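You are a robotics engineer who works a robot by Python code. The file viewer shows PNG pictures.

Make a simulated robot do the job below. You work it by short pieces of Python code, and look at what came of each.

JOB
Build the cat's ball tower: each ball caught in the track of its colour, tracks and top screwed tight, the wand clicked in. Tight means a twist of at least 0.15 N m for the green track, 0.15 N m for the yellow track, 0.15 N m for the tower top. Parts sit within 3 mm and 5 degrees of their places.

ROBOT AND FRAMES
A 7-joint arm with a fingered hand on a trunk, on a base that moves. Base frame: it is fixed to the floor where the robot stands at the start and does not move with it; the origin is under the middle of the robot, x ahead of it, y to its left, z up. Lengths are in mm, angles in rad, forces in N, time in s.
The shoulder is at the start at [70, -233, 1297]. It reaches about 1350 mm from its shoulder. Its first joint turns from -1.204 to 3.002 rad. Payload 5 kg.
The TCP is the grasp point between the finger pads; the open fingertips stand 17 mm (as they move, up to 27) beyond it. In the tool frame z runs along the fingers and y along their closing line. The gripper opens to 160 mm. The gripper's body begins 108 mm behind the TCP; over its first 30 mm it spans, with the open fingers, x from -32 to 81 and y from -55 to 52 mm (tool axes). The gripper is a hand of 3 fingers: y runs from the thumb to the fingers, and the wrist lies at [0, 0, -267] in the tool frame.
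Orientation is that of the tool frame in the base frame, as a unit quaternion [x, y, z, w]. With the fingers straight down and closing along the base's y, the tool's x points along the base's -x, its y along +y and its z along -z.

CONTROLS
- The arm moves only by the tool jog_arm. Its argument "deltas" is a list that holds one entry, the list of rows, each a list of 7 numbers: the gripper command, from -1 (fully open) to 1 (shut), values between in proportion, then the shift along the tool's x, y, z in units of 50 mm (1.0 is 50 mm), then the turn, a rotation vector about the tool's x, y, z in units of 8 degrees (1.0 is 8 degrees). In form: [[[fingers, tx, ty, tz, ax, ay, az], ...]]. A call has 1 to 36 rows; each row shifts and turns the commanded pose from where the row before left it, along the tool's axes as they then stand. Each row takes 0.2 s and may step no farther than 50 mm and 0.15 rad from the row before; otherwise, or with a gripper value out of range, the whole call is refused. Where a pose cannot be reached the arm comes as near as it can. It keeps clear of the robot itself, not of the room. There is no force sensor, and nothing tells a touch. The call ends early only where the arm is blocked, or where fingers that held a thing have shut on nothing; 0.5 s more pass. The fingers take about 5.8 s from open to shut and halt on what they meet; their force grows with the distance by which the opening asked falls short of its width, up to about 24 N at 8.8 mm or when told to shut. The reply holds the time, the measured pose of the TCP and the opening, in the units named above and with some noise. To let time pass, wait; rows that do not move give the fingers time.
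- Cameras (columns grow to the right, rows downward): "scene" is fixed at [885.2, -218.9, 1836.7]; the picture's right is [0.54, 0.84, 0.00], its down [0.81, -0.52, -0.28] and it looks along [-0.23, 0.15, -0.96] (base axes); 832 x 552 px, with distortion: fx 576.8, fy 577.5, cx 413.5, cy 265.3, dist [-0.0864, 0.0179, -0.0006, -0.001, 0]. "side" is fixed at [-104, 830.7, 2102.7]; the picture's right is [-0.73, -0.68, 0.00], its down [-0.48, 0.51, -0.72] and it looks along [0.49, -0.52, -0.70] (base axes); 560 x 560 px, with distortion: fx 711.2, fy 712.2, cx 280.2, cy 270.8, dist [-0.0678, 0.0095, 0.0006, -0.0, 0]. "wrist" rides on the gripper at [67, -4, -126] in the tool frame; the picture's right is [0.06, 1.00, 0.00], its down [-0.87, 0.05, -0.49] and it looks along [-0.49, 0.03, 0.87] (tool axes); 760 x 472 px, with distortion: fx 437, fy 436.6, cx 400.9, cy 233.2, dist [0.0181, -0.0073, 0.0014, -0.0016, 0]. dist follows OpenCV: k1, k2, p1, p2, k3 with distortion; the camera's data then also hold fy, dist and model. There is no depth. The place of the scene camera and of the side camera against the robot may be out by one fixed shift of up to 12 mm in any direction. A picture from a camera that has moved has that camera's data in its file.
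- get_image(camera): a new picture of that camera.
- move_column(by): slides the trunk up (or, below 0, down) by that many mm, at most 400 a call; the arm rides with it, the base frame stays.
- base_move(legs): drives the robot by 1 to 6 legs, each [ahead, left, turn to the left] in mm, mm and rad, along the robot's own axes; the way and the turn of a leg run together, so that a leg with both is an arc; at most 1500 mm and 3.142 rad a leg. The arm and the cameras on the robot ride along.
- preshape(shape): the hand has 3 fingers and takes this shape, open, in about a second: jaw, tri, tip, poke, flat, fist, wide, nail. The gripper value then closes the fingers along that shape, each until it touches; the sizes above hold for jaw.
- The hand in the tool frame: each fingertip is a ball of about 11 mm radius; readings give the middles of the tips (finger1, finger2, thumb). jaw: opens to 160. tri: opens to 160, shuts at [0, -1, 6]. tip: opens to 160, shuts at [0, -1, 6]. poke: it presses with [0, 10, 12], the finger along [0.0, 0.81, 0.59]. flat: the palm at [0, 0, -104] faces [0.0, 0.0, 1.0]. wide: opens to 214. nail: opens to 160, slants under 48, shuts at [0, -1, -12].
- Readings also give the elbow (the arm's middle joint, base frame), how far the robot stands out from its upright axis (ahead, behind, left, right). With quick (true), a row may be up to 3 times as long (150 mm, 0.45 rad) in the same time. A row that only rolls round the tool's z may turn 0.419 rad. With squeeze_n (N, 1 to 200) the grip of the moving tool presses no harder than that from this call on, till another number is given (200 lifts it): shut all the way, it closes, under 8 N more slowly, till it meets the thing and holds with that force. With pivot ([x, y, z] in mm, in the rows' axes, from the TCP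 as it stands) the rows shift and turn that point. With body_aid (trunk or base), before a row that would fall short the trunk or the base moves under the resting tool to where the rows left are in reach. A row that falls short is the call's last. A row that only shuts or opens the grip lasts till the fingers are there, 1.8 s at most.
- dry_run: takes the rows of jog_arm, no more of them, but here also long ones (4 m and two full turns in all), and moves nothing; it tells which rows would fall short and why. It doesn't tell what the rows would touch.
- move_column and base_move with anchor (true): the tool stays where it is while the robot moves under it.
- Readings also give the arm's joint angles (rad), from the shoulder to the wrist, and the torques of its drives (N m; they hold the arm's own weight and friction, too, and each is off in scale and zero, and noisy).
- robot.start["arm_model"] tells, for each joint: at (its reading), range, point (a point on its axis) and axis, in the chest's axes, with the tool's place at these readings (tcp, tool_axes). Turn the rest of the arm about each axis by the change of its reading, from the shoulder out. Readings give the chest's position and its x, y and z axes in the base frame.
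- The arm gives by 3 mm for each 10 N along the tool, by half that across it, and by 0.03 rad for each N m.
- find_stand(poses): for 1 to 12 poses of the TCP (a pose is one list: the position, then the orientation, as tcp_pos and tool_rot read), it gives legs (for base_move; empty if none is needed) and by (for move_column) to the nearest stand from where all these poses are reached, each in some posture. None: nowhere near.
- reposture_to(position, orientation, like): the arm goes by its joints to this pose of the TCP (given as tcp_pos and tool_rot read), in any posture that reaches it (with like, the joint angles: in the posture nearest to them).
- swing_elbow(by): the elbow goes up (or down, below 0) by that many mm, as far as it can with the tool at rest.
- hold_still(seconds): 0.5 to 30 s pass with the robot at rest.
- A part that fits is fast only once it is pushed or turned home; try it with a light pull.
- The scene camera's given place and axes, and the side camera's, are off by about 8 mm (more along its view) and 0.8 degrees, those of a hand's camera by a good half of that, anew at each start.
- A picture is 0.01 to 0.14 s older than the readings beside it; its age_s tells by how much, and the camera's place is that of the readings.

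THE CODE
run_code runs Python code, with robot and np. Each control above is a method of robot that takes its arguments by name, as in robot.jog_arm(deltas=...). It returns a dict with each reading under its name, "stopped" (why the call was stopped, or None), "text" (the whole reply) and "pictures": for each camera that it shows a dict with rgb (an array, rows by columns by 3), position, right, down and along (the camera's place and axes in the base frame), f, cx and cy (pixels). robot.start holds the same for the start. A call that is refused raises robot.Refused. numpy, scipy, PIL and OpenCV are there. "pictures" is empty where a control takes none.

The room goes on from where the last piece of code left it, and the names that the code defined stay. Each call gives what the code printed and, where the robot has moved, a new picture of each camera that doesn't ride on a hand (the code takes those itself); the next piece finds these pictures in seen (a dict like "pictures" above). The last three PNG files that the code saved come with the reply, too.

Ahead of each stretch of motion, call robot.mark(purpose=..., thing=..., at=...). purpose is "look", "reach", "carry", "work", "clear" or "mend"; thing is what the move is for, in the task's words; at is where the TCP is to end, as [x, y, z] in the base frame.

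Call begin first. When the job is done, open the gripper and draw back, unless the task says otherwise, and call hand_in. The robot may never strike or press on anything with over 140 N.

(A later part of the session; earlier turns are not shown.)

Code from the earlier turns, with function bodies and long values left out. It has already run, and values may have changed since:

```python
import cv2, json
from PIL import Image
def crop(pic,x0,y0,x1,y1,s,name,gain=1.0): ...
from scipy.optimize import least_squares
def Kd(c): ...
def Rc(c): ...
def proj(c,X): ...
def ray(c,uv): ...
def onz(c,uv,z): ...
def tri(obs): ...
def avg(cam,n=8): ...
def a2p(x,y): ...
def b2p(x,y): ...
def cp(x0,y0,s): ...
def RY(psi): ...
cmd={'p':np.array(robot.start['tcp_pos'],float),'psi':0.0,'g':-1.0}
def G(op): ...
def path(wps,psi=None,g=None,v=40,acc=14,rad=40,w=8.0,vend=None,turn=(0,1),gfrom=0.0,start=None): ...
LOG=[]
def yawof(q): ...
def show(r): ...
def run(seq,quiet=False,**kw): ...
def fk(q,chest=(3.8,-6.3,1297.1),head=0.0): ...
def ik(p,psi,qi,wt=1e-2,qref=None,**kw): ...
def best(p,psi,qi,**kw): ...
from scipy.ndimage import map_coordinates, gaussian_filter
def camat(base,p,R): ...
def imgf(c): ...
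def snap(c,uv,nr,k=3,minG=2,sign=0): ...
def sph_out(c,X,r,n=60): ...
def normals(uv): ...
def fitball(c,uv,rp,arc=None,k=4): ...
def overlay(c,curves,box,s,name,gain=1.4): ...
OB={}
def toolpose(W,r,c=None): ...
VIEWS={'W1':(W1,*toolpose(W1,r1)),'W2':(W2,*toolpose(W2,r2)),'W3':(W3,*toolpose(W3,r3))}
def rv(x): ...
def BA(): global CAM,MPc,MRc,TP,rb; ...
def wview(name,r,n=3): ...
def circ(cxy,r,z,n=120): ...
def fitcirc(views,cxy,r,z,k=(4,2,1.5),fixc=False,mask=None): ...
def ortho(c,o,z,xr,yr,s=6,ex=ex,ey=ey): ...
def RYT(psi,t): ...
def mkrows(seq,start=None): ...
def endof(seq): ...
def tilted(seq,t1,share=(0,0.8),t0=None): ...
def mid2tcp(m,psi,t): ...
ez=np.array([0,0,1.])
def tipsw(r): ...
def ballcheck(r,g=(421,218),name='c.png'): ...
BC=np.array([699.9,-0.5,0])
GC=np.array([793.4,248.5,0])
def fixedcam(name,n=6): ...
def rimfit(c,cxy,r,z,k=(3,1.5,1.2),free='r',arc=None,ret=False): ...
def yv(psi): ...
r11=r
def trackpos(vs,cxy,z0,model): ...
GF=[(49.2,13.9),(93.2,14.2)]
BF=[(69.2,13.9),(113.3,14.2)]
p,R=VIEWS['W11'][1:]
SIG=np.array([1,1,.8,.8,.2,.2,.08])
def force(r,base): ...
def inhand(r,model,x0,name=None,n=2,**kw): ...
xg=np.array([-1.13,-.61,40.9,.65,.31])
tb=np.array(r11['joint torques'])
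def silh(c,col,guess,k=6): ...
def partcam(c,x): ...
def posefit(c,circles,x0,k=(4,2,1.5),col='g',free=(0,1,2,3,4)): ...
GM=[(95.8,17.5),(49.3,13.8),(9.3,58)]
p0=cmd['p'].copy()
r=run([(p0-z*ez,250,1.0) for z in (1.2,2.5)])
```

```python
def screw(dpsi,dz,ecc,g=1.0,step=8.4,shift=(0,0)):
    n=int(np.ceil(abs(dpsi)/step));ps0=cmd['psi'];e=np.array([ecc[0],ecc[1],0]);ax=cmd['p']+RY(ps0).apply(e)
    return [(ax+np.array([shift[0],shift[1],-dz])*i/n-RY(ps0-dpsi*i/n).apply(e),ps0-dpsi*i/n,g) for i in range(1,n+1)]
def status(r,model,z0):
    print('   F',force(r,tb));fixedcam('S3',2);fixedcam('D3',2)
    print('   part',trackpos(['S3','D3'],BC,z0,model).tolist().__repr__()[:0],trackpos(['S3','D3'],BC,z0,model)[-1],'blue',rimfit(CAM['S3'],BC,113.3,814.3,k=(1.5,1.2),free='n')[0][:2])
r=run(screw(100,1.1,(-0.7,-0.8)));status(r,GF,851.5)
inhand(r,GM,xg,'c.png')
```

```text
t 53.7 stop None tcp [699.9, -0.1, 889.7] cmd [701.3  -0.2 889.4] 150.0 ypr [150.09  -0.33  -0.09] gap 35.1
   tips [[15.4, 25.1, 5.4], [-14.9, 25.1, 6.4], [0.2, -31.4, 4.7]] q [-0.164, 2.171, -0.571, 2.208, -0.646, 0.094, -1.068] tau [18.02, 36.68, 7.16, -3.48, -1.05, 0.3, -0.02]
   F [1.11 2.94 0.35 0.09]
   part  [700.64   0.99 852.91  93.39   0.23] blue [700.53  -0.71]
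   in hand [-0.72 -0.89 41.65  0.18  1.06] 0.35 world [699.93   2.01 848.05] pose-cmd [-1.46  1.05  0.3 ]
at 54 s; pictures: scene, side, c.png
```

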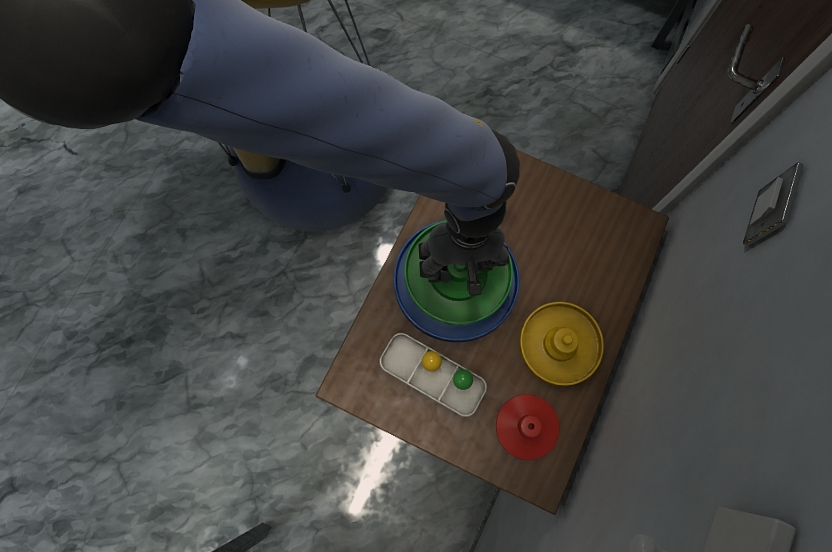

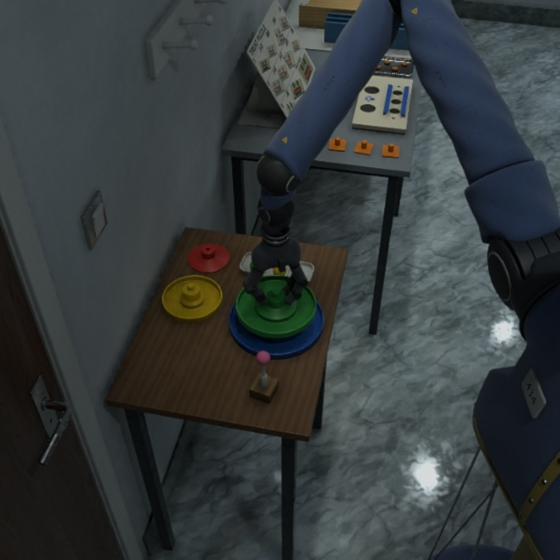

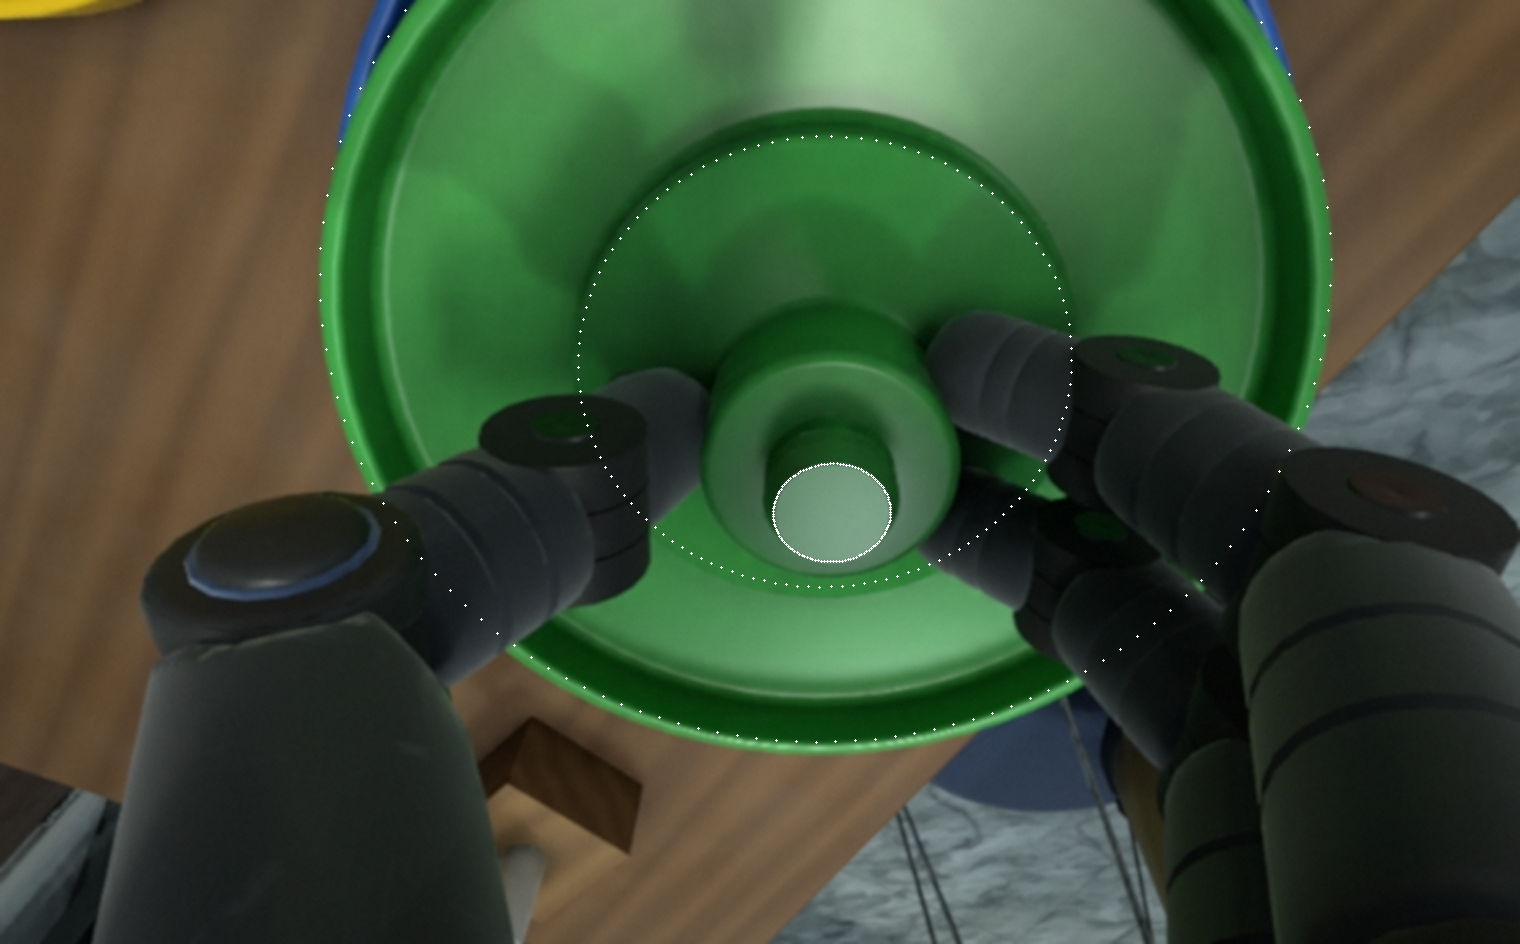

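```python
HIST=[]
def status(r,model,z0):
    print('   F',force(r,tb));fixedcam('S3',2);fixedcam('D3',3);HIST.append((cmd['psi'],CAM['S3'],CAM['D3']))
    rr,h=model[-1]
    s=rimfit(CAM['S3'],BC,rr,z0+h,k=(1.5,1.2))[0]
    print('   part',trackpos(['S3','D3'],BC,z0,model)[-1],'scene',s,'blue',rimfit(CAM['S3'],BC,113.3,814.3,k=(1.5,1.2),free='n')[0][:2],rimfit(CAM['D3'],BC,113.3,814.3,k=(1.5,1.2),free='n')[0][:2])
def zprofile(c,rad,z0,z1,cxy=None):
    cxy=BC if cxy is None else cxy
    d=c['position'][:2]-cxy[:2];a0=np.arctan2(d[1],d[0]);zs=np.arange(z0,z1,.25);th=a0+np.linspace(-.6,.6,41)
    X=np.stack(np.broadcast_arrays(cxy[0]+rad*np.cos(th)[None],cxy[1]+rad*np.sin(th)[None],zs[:,None]),-1);uv=proj(c,X.reshape(-1,3));im=imgf(c)
    return zs,np.stack([map_coordinates(im[...,j],[uv[:,1],uv[:,0]],order=3).reshape(len(zs),-1).mean(1) for j in range(3)],1)
def rimz(c,rad,zg,cxy=None):
    zs,p=zprofile(c,rad,zg+17-8,zg+17+8,cxy);d=np.gradient(gaussian_filter(p[:,1],2));return zs[d.argmax()]
z00=rimz(CAM['D0'],96,800,GC);print(z00,'now',rimz(CAM['D3'],96,851)-z00+800)
r=run(screw(110,3.2,(-0.7,-1.0),shift=(0,-0.5)));status(r,GF,848);print('z',rimz(CAM['D3'],96,848)-z00+800)
inhand(r,GM,xg,'c.png')
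```

```text
819.25 now 850.5
t 56.8 stop None tcp [699.3, 0.4, 888.6] cmd [700.1   0.9 886.2] 40.0 ypr [40.13  0.01  0.36] gap 35.2
   tips [[15.4, 25.1, 5.4], [-15.4, 25.9, 6.4], [-0.1, -31.0, 5.8]] q [-0.017, 2.051, -0.579, 2.199, -0.82, 0.075, 0.813] tau [11.07, 36.41, 8.37, -2.18, -1.34, 0.6, 0.02]
   F [2.49 3.56 3.71 0.11]
   part [700.52  -0.3  850.05  92.91   0.24] scene [700.24   0.    92.95] blue [700.33  -1.01] [700.23  -0.18]
z 849.5
   in hand [-1.49 -0.93 39.9   0.4  -0.01] 0.34 world [701.45   1.78 849.62] pose-cmd [-0.31  0.46  3.32]
at 57 s; pictures: scene, side, c.png
```

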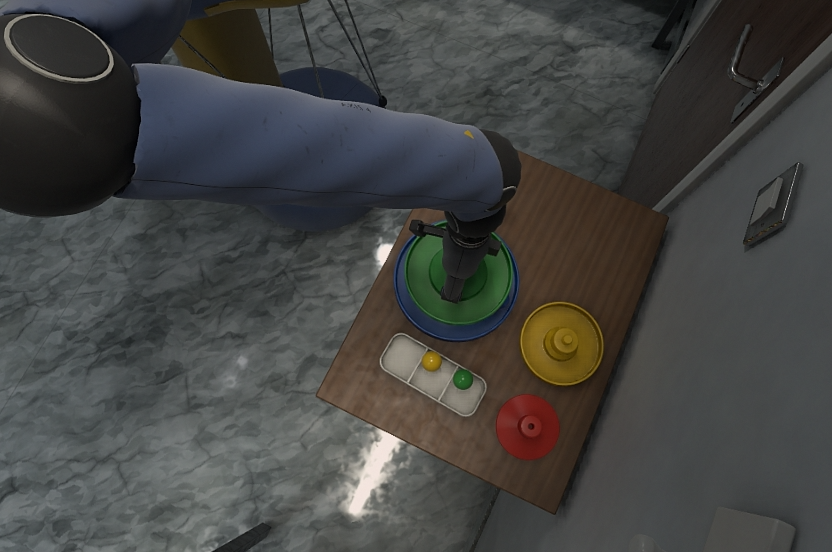

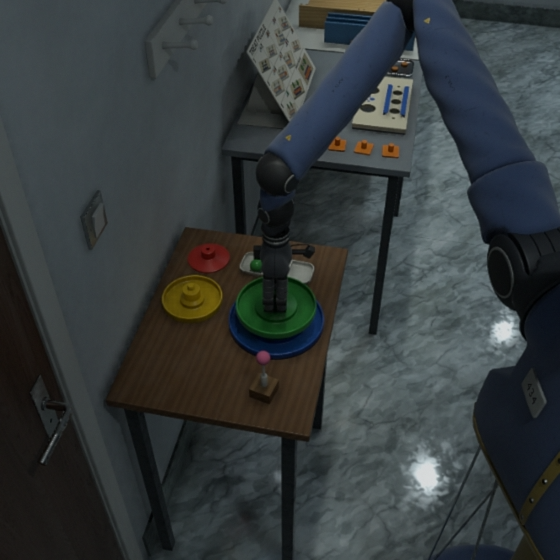

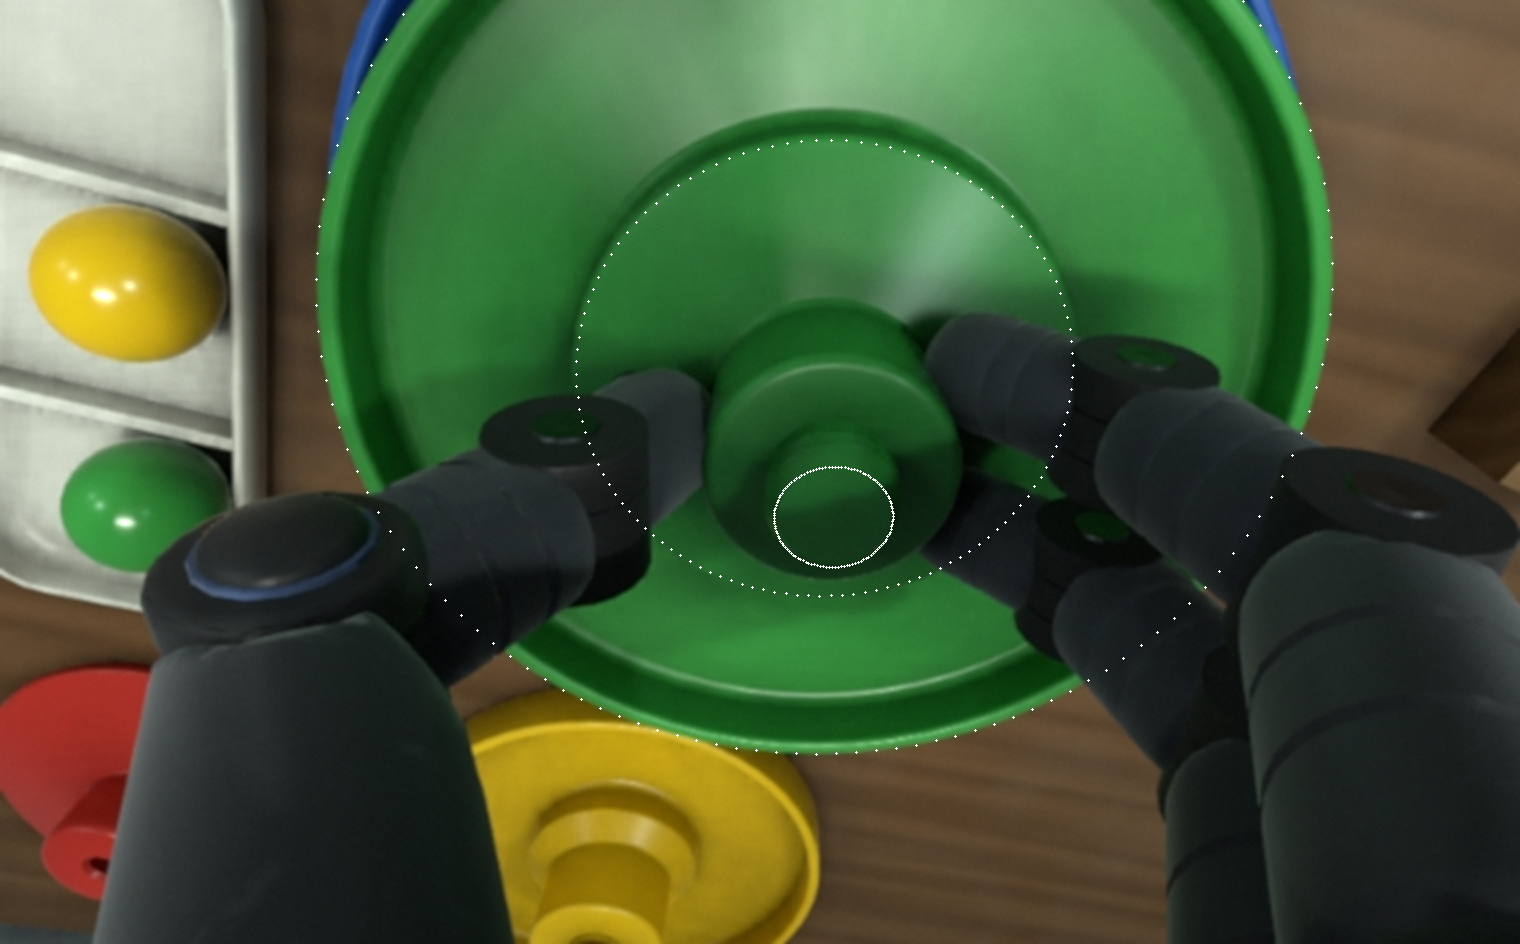

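```python
print(r["joints allow a turn about the tool's z of"])
r=run(screw(116,1.0,(-0.9,-1.0),shift=(0,-0.3)));status(r,GF,848);print('z',rimz(CAM['D3'],96,848)-z00+800)
inhand(r,GM,xg,'c.png');print(r["joints allow a turn about the tool's z of"])
```

```text
[2.094, -3.84]
t 59.9 stop None tcp [700.4, -0.1, 887.2] cmd [702.1   1.5 885.2] -76.0 ypr [-76.19  -0.5   -0.1 ] gap 35.4
   tips [[15.4, 25.1, 5.4], [-15.4, 25.9, 6.4], [-0.1, -31.0, 5.8]] q [0.113, 1.958, -0.602, 2.192, -0.97, 0.044, 2.824] tau [10.3, 36.92, 10.24, -4.42, -1.06, -0.21, -0.17]
   F [-0.71  3.04  3.97 -0.08]
   part [700.6   -0.41 848.64  92.81   0.25] scene [700.46  -0.26  92.82] blue [700.34  -1.1 ] [700.25  -0.28]
z 848.25
   in hand [-0.32 -1.   41.08  0.71  1.55] 0.51 world [699.67  -0.43 846.29] pose-cmd [-1.87 -1.29  2.17]
[0.175, -5.934]
at 60 s; pictures: scene, side, c.png
```

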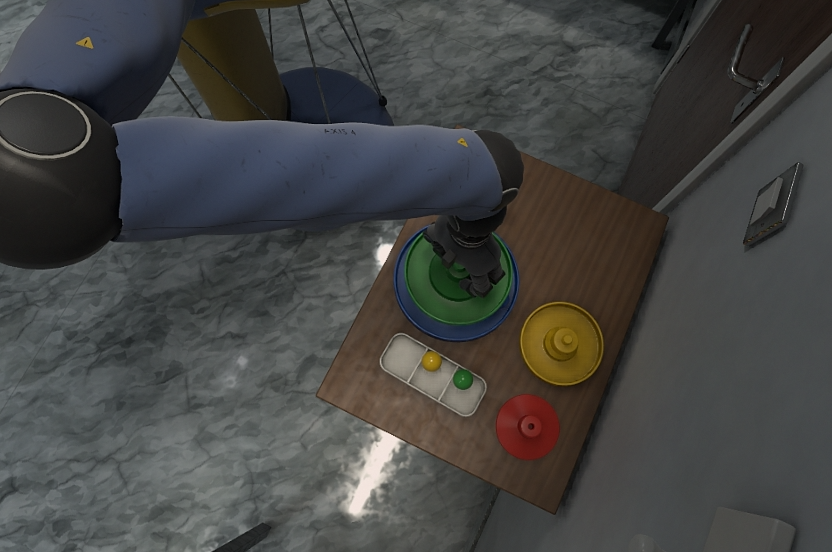

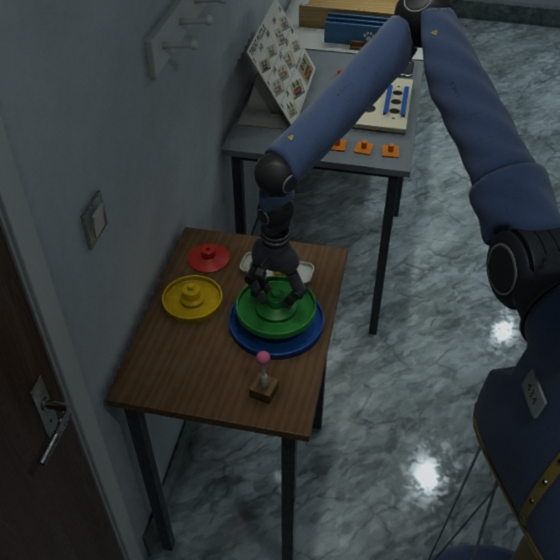

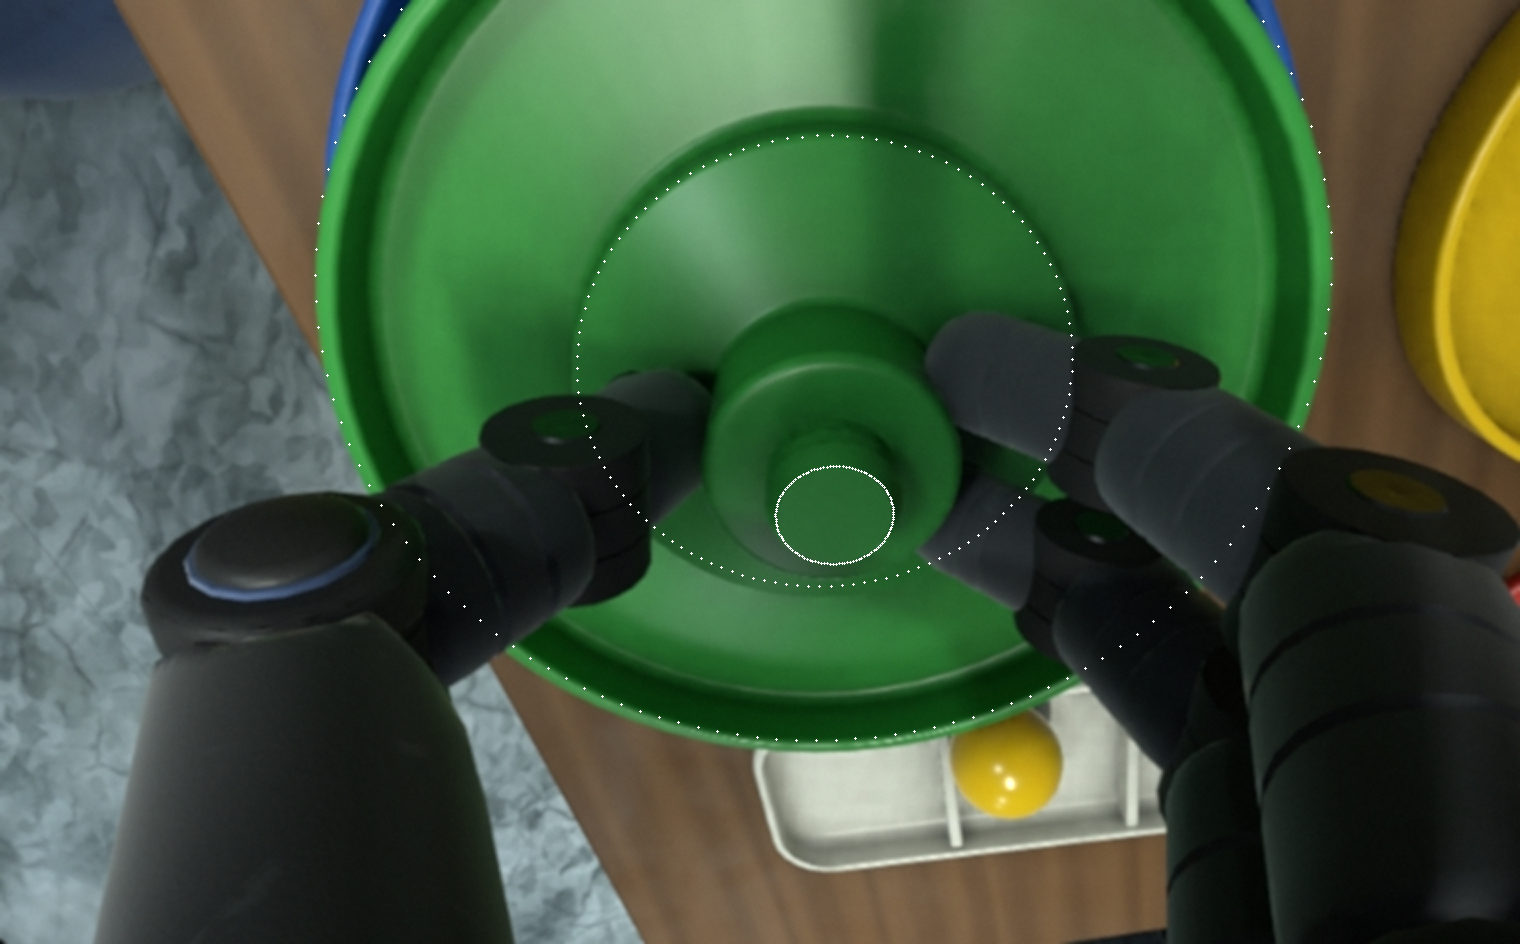

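```python
AXC=np.array([701.3,0.9,0])
def regrip(psi,z,op,ecc,sq=None):
    ps0=cmd['psi'];p=AXC+z*ez-RY(psi).apply([ecc[0],ecc[1],0]);p0=cmd['p'].copy()
    seq=[(np.array([p0[0],p0[1],z]),ps0,G(op)),(np.array([p0[0],p0[1],z]),ps0,G(op)),(p,ps0+4,G(op))]
    n=int(np.ceil((psi-ps0-4)/23.5));seq+=[(p,ps0+4+(psi-ps0-4)*i/n,G(op)) for i in range(1,n+1)]
    r=run(seq);
    if r['stopped']: return r
    return run([(p,psi,1.0)],**({'squeeze_n':sq} if sq else {}))
r=regrip(250,888.0,52,(-0.7,-0.8));print(force(r,tb),r["joints allow a turn about the tool's z of"])
inhand(r,GM,xg)
if not r['stopped'] and 33<r['finger_gap']<40:
    r=run(screw(200,3.2,(-0.7,-0.8)));status(r,GF,846);print('z',rimz(CAM['D3'],96,846)-z00+800)
    inhand(r,GM,xg)
```

```text
t 64.3 stop None tcp [701.1, 0.3, 887.8] cmd [702.3   1.3 888. ] 250.0 ypr [-110.11   -0.2    -0.28] gap 52.6
   tips [[15.0, 37.4, 6.0], [-13.6, 36.8, 6.3], [0.1, -38.5, 5.8]] q [-0.305, 2.299, -0.586, 2.208, -0.45, 0.119, -2.768] tau [22.57, 33.87, 7.48, -3.63, -0.21, 0.05, -0.05]
t 66.2 stop None tcp [700.8, 0.4, 887.8] cmd [702.3   1.3 888. ] 250 ypr [-110.11   -0.29   -0.22] gap 36.5
   tips [[14.4, 24.9, 6.3], [-15.0, 25.4, 6.2], [0.7, -32.3, 3.9]] q [-0.305, 2.299, -0.586, 2.208, -0.452, 0.117, -2.766] tau [20.9, 33.32, 7.42, -3.62, 0.06, 0.54, 0.03]
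[ 1.48 -0.13  3.05  0.15] [5.76, -0.175]
   in hand [-0.23 -1.19 41.21  0.61  1.52] 0.4 world [699.64   0.11 846.49] pose-cmd [-1.63 -1.17 -0.29]
t 71.6 stop None tcp [697.7, 1.1, 885.6] cmd [700.2   0.9 884.8] 50.0 ypr [50.31 -0.15 -0.06] gap 36.2
   tips [[14.4, 24.9, 6.3], [-15.0, 25.4, 6.2], [0.7, -32.3, 3.9]] q [-0.044, 2.056, -0.565, 2.199, -0.813, 0.068, 0.646] tau [15.54, 37.48, 9.84, -2.2, -0.66, 0.51, -0.07]
   F [ 2.25  1.73 -0.99  0.02]
   part [700.65  -0.35 846.58  92.87   0.22] scene [700.48  -0.27  92.8 ] blue [700.43  -0.98] [700.36  -0.3 ]
z 846.0
   in hand [-0.99 -1.17 39.7  -0.04 -0.29] 0.4 world [700.48   1.37 845.49] pose-cmd [-1.42  0.53  0.38]
at 72 s; pictures: scene, side
```

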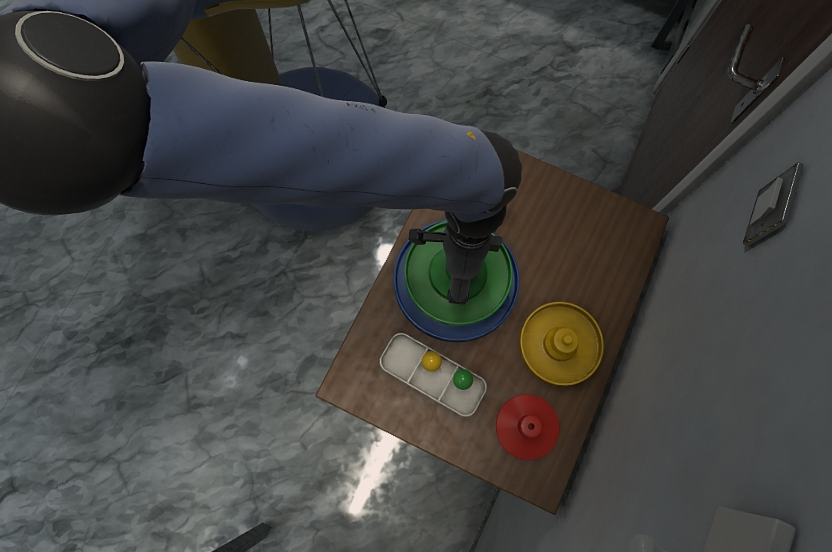

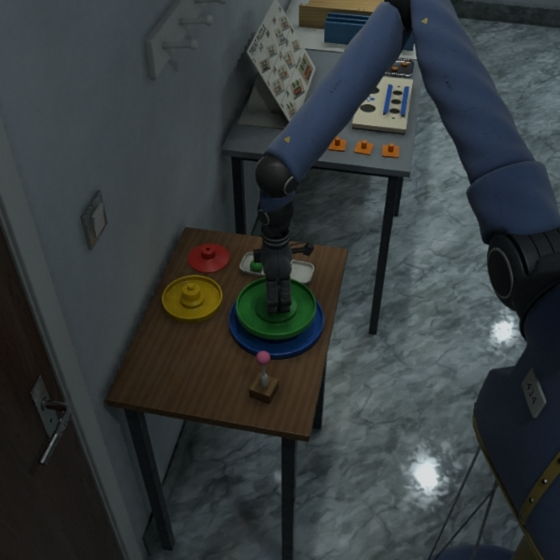

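```python
for i in range(3):
    r=run(screw(42,0.6,(-0.7,-0.8)));print(force(r,tb))
    if r['stopped'] or r['joint torques'][6]>0.2: break
status(r,GF,845);print('z',rimz(CAM['D3'],96,845)-z00+800)
inhand(r,GM,xg,'c.png')
```

```text
t 73.1 stop None tcp [696.5, 0.5, 885.1] cmd [700.5   1.6 884.2] 8.0 ypr [ 8.95  0.34 -0.03] gap 35.4
   tips [[14.8, 21.8, 6.9], [-14.7, 26.4, 6.0], [0.7, -32.3, 3.9]] q [0.012, 2.016, -0.576, 2.197, -0.873, 0.066, 1.354] tau [17.16, 40.45, 14.35, -8.02, 0.21, -1.74, 0.38]
[-6.24 -0.43 -3.13  0.47]
   F [-6.24 -0.43 -3.13  0.47]
   part [700.54  -0.42 846.27  92.83   0.26] scene [700.13  -0.16  92.89] blue [700.51  -0.87] [700.47  -0.24]
z 846.0
   in hand [-1.57 -0.23 41.9   0.6  -1.27] 0.54 world [698.41   0.68 842.99] pose-cmd [-3.46 -0.91  0.7 ]
at 73 s; pictures: scene, side, c.png
```

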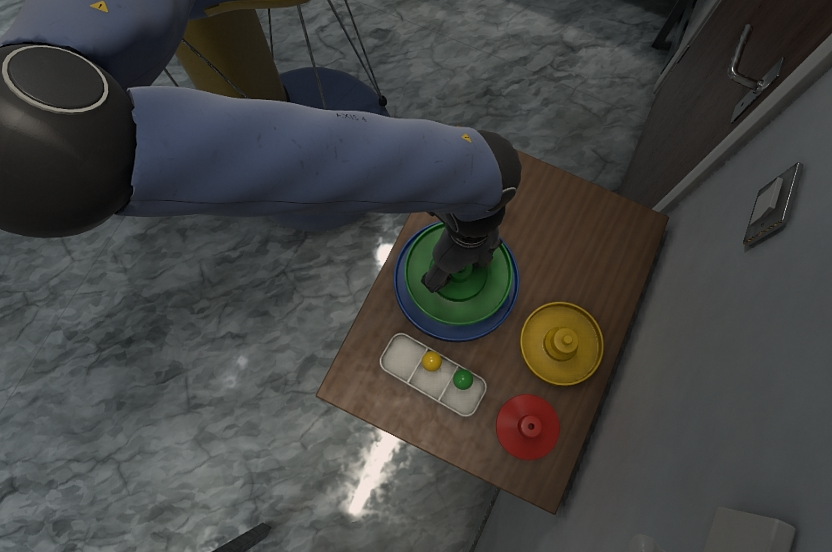

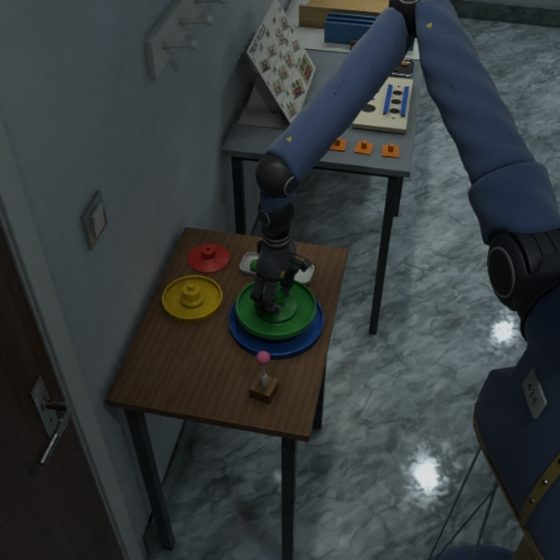

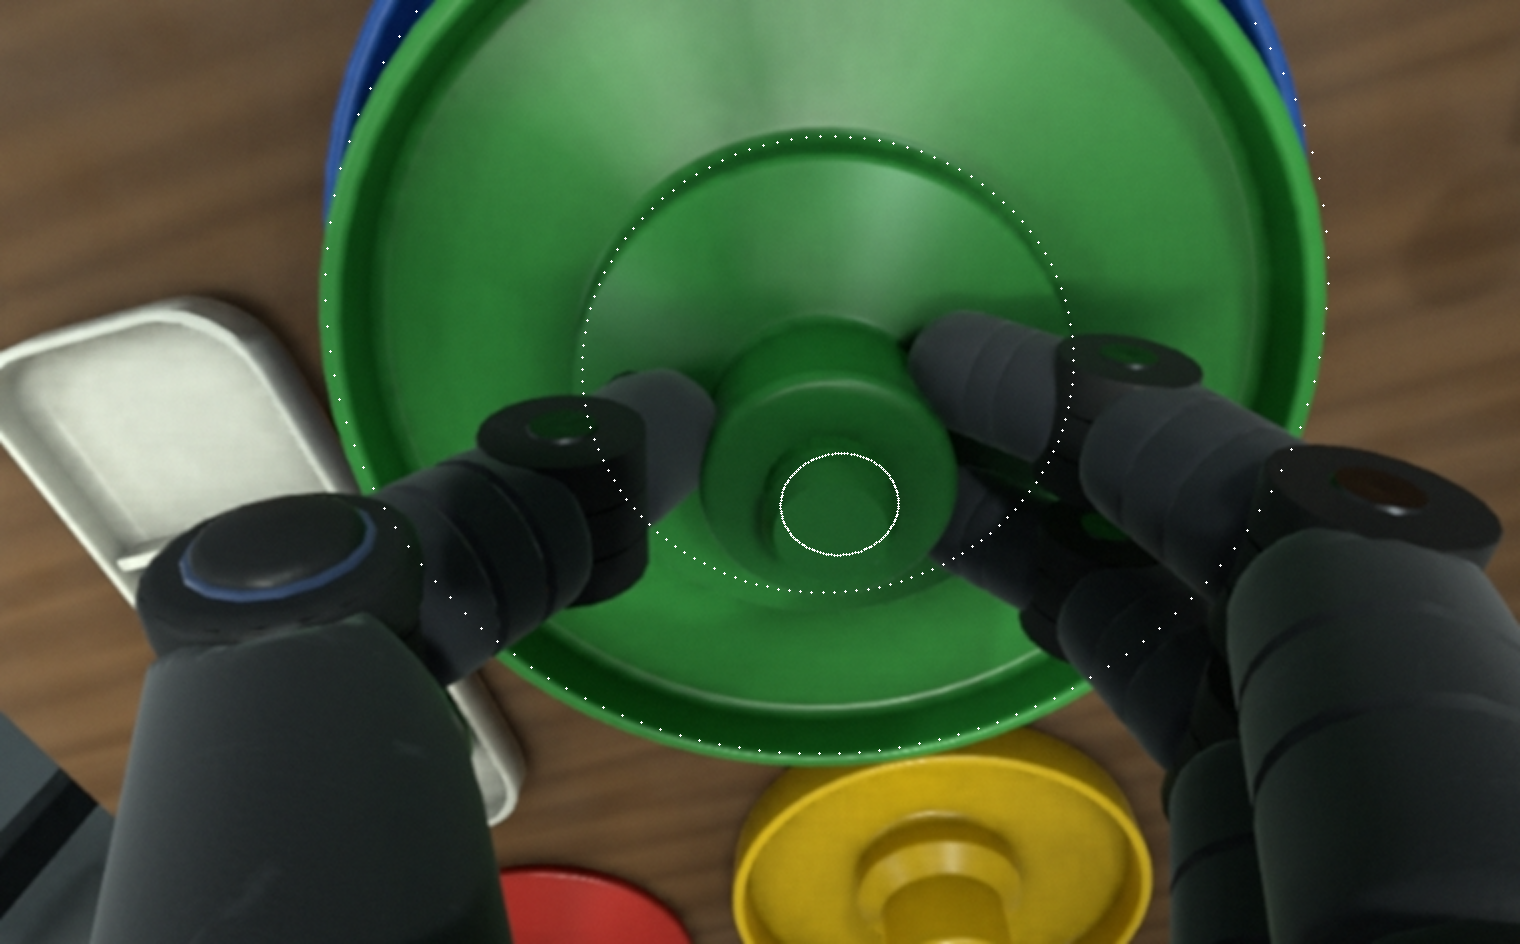

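```python
cS=fixedcam('S4',4);cD=fixedcam('D4',4)
BALL={}
for k,g,d in [('y',(431,361),(279,270)),('g',(463,379),(257,265))]:
    uv,al,e=fitball(cS,g,10,k=2);BALL[k]=onz(cS,uv,822.3)[0];print(k,BALL[k],e)
print('start',[onz(CAM['S0'],OB['S0',k][0],822.3)[0] for k in ['bball','yball','gball']])
def dirv(a): return np.array([np.cos(np.radians(a)),np.sin(np.radians(a)),0])
im=ortho(cS,BALL['g'],814.5,(-125,60),(-70,50),6,ex=dirv(27),ey=dirv(117))
im=np.clip(im*1.2,0,255).astype(np.uint8).copy()
for x in range(-120,60,20): cv2.line(im,(0,(x+125)*6),(720,(x+125)*6),(255,0,0),1)
for y in range(-60,50,20): cv2.line(im,((y+70)*6,0),((y+70)*6,1110),(255,0,0),1)
Image.fromarray(im).save('a.png')
```

```text
y [ 801.84 -121.24  822.3 ] 0.28441332009272985
g [858.12 -93.56 822.3 ] 0.12138020819493298
start [array([ 772.16, -170.39,  822.3 ]), array([ 825.95, -139.03,  822.3 ]), array([ 879.72, -107.83,  822.3 ])]
at 73 s; pictures: a.png
```

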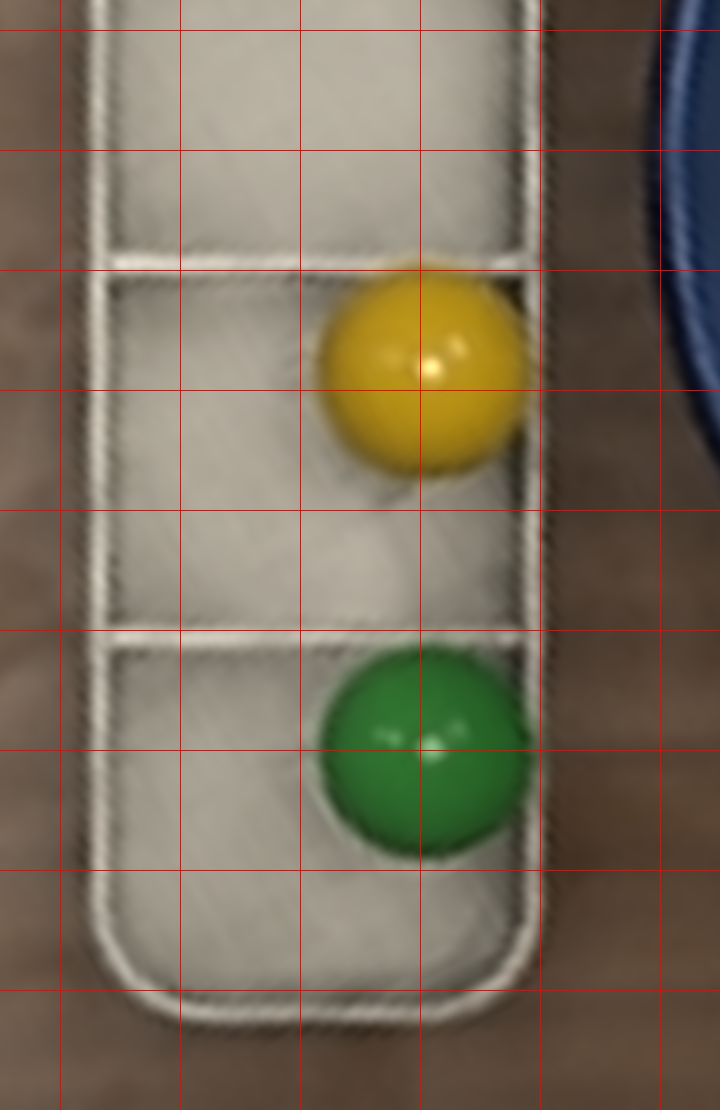

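```python
robot.mark(purpose='clear',thing='green track',at=[701,1,935])
p0=cmd['p'].copy()
r=run([(p0+[-1.5,-.5,0.8],9,G(52))])
pg=BALL['g']-RYT(73,-10).apply([0,1.0,4.6])
robot.mark(purpose='reach',thing='green ball',at=pg.round().tolist())
pp=pg-1.5*yv(73)
seq=tilted(path([[p0[0],p0[1],945],[pp[0],pp[1],935],pp+22*ez],psi=73,g=G(41),v=26,acc=8,rad=32,turn=(0.12,0.85),gfrom=0.25,vend=4),-10,(0.25,0.8))
print(len(seq));t=robot.dry_run(deltas=[mkrows(seq)])['text'];print(t);assert t.startswith('every')
r=run(seq)
def balllook(r,X,name='c.png'):
    c=wview('tmp',r);p,R=VIEWS.pop('tmp')[1:]
    g=proj(c,X)[0];uv,al,e=fitball(c,g,18*437/np.linalg.norm(X-c['position']),k=7)
    print('ball by size',c['position']+ray(c,uv)[0]*17.9/np.sin(al),'on plane',onz(c,uv,X[2])[0],e)
    overlay(c,[sph_out(c,X,18),sph_out(c,c['position']+ray(c,uv)[0]*100,100*np.sin(al))],(200,40,640,350),3,name,1.6);return onz(c,uv,X[2])[0],p
X,p=balllook(r,BALL['g'])
```

```text
t 73.9 stop None tcp [698.0, 0.7, 885.8] cmd [699.    1.1 885. ] 9 ypr [ 8.95  0.21 -0.25] gap 46.1
   tips [[14.2, 29.0, 5.8], [-14.7, 32.3, 7.2], [-0.2, -37.2, 4.1]] q [0.01, 2.018, -0.571, 2.197, -0.878, 0.065, 1.356] tau [15.4, 39.19, 13.61, -2.76, -0.06, -0.01, 0.11]
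18
every row is in reach
fingertips at the last pose, as now bent (base frame): [[828.0, -101.0, 849.0], [833.0, -71.0, 848.0], [895.0, -106.0, 839.0]]
t 77.9 stop None tcp [861.0, -94.8, 849.0] cmd [861.3 -94.5 848.7] 73.0 ypr [72.79  9.5   2.84] gap 42.7
   tips [[14.5, 31.2, 5.8], [-14.9, 31.3, 6.3], [0.0, -32.7, 4.1]] q [-0.216, 2.03, -0.648, 1.703, -0.667, 0.508, -0.091] tau [18.7, 45.31, 11.14, -7.47, -0.25, 0.4, 0.15]
tmp pose-cmd [-0.56  0.21  0.2 ]
ball by size [858.21 -91.41 821.47] on plane [858.27 -91.84 822.3 ] 0.3201007485445581
at 78 s; pictures: scene, side, c.png
```

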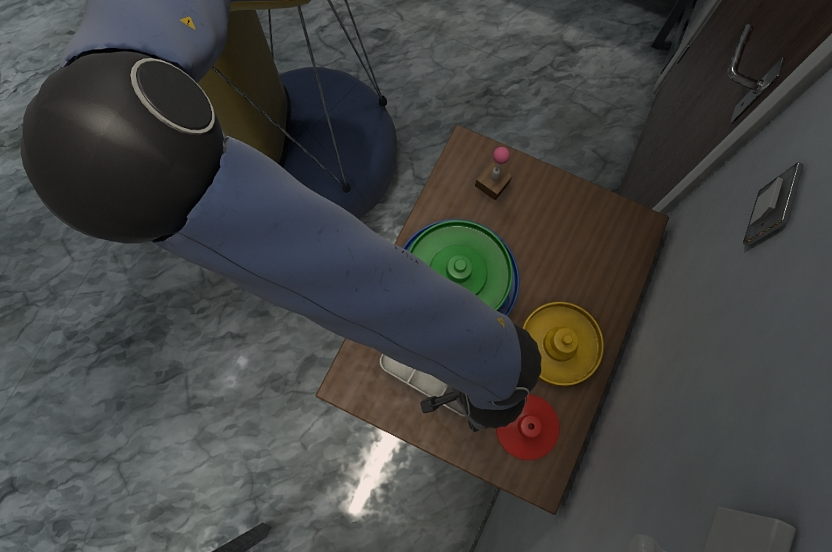

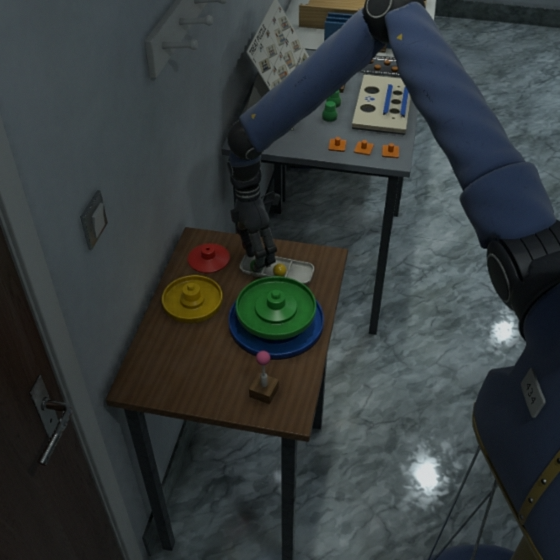

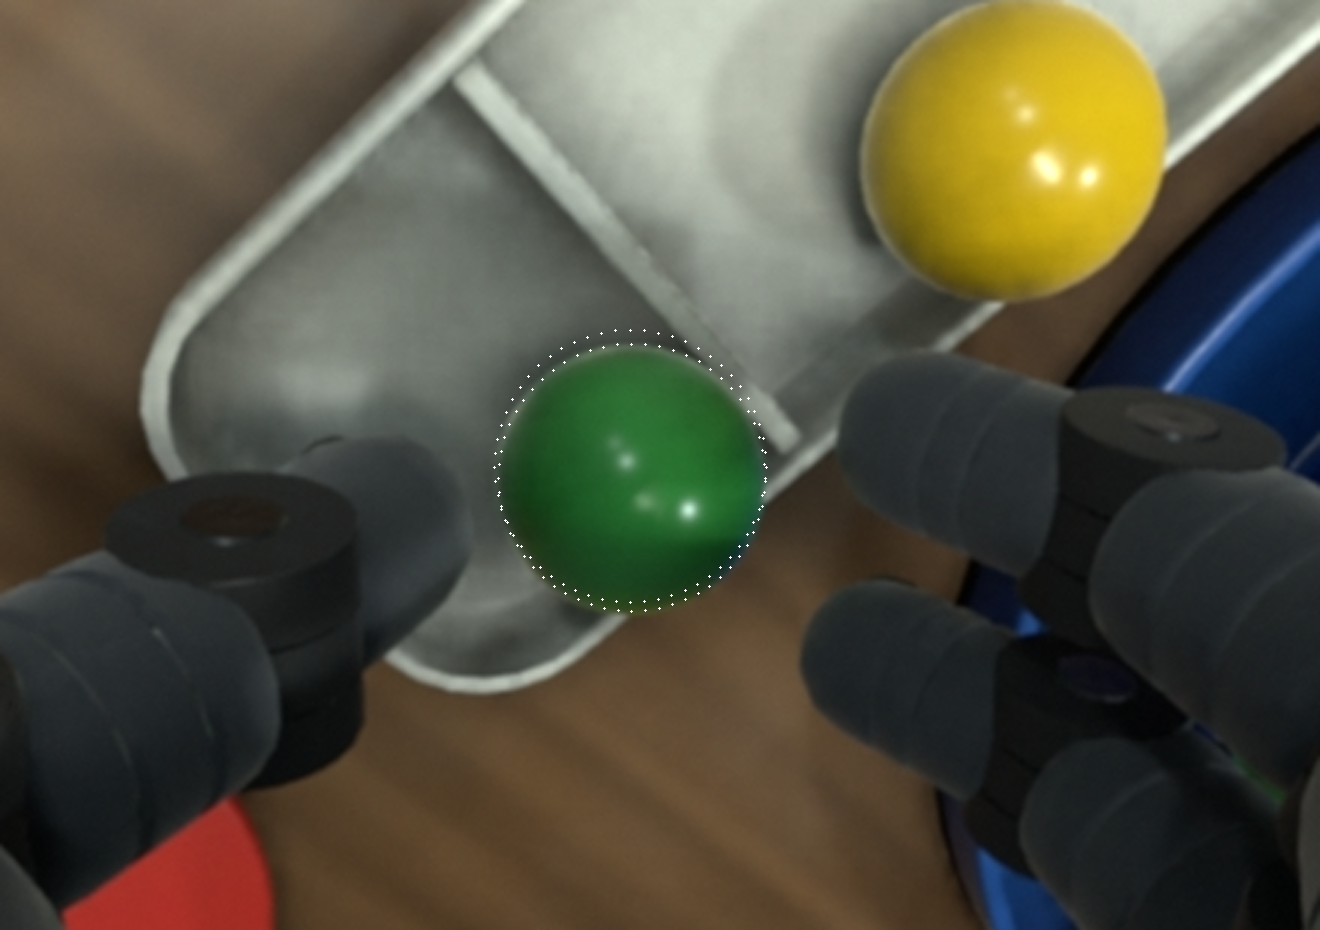

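```python
off=p-cmd['p']
pg=np.array([858.25,-91.8,822.1])-RYT(73,-10).apply([0,1.0,4.6])-off
pp=pg-1.2*yv(73)
seq=tilted(path([pp+14*ez,pp+1.8*ez],v=8,acc=5,vend=3,rad=4),-10)+[(pg+0.6*ez,73,G(34),-10),(pg,73,G(34),-10),(pg,73,G(22),-10)]
r=run(seq,squeeze_n=5);print(tipsw(r));c=ballcheck(r)
```

```text
t 80.3 stop None tcp [859.2, -92.5, 826.9] cmd [860.5 -92.5 826.3] 73 ypr [72.79  9.5   2.84] gap 30.4
   tips [[15.0, 24.8, 6.6], [-14.9, 25.5, 6.6], [0.3, -25.3, 4.4]] q [-0.244, 2.0, -0.627, 1.695, -0.667, 0.482, -0.094] tau [19.99, 44.65, 10.03, -7.23, -0.15, 0.57, 0.02]
[[830.37 -99.39 824.69]
 [838.43 -70.59 824.76]
 [882.22 -99.85 818.21]]
tmp pose-cmd [-0.61  0.41  0.49]
ball in tool [423.09 220.2 ] [-0.69  2.66  6.94] at x=0 [0.   2.54 5.61] 0.3325042703935833 [856.46 -90.36 820.36]
at 80 s; pictures: scene, side, c.png
```

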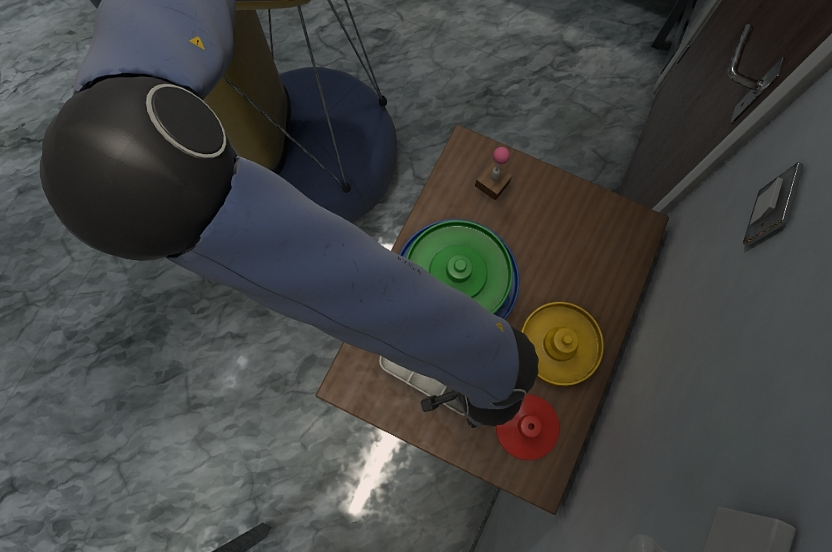

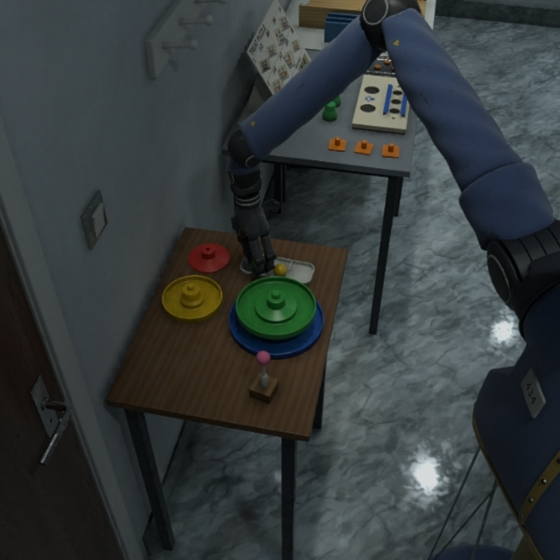

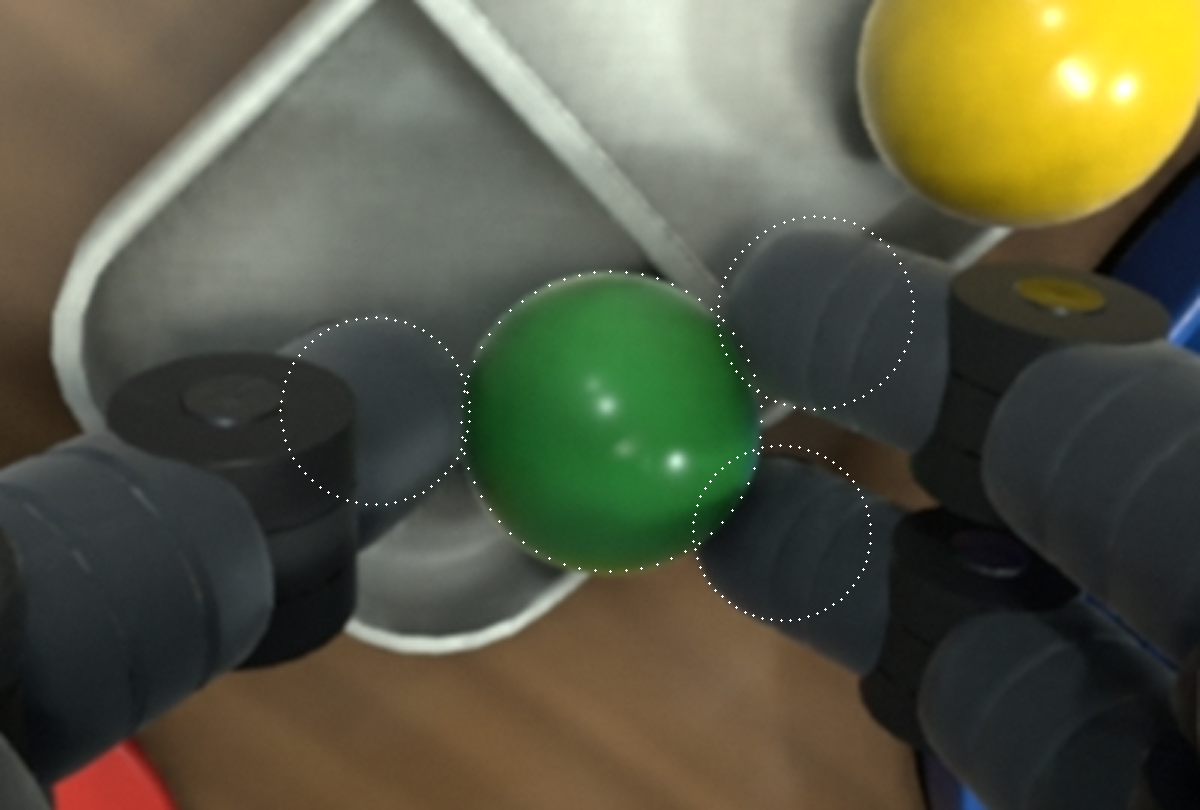

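```python
BC=np.array([700.4,-0.4,0])
pt=BC+68.5*dirv(66)+869.0*ez-RYT(73,-10).apply([0,2.3,5.8])+[1.0,0,0]
robot.mark(purpose='carry',thing='green ball',at=pt.round().tolist())
p0=cmd['p'].copy()
seq=tilted(path([[p0[0],p0[1],885],[pt[0]+4,pt[1],918],pt+14*ez,pt],v=24,acc=6,rad=28,vend=3),-10)
print(len(seq));t=robot.dry_run(deltas=[mkrows(seq)])['text'];assert t.startswith('every')
r=run(seq);c=ballcheck(r,name='b.png')
cg2=[circ(BC,a,846.1+b) for a,b in [(49.3,13.8),(95.8,17.5),(90.6,4),(21.2,44.2),(9.3,58)]]
overlay(c,[proj(c,q) for q in cg2],(0,0,760,472),2,'c.png',1.5)
```

```text
18
t 84.2 stop None tcp [731.7, 59.6, 875.7] cmd [732.4  61.2 874.3] 73.0 ypr [72.79  9.5   2.84] gap 30.3
   tips [[15.0, 24.8, 6.6], [-14.9, 25.5, 6.6], [0.3, -25.3, 4.4]] q [-0.29, 2.053, -0.346, 2.011, -0.757, 0.328, 0.223] tau [23.33, 38.58, 13.47, -4.43, -0.05, 0.41, -0.11]
tmp pose-cmd [-0.85 -0.66  1.52]
ball in tool [421.71 221.14] [0.11 1.99 4.61] at x=0 [0.   2.01 4.82] 0.13883072042225314 [728.88  61.24 871.64]
at 84 s; pictures: scene, side, b.png, c.png
```

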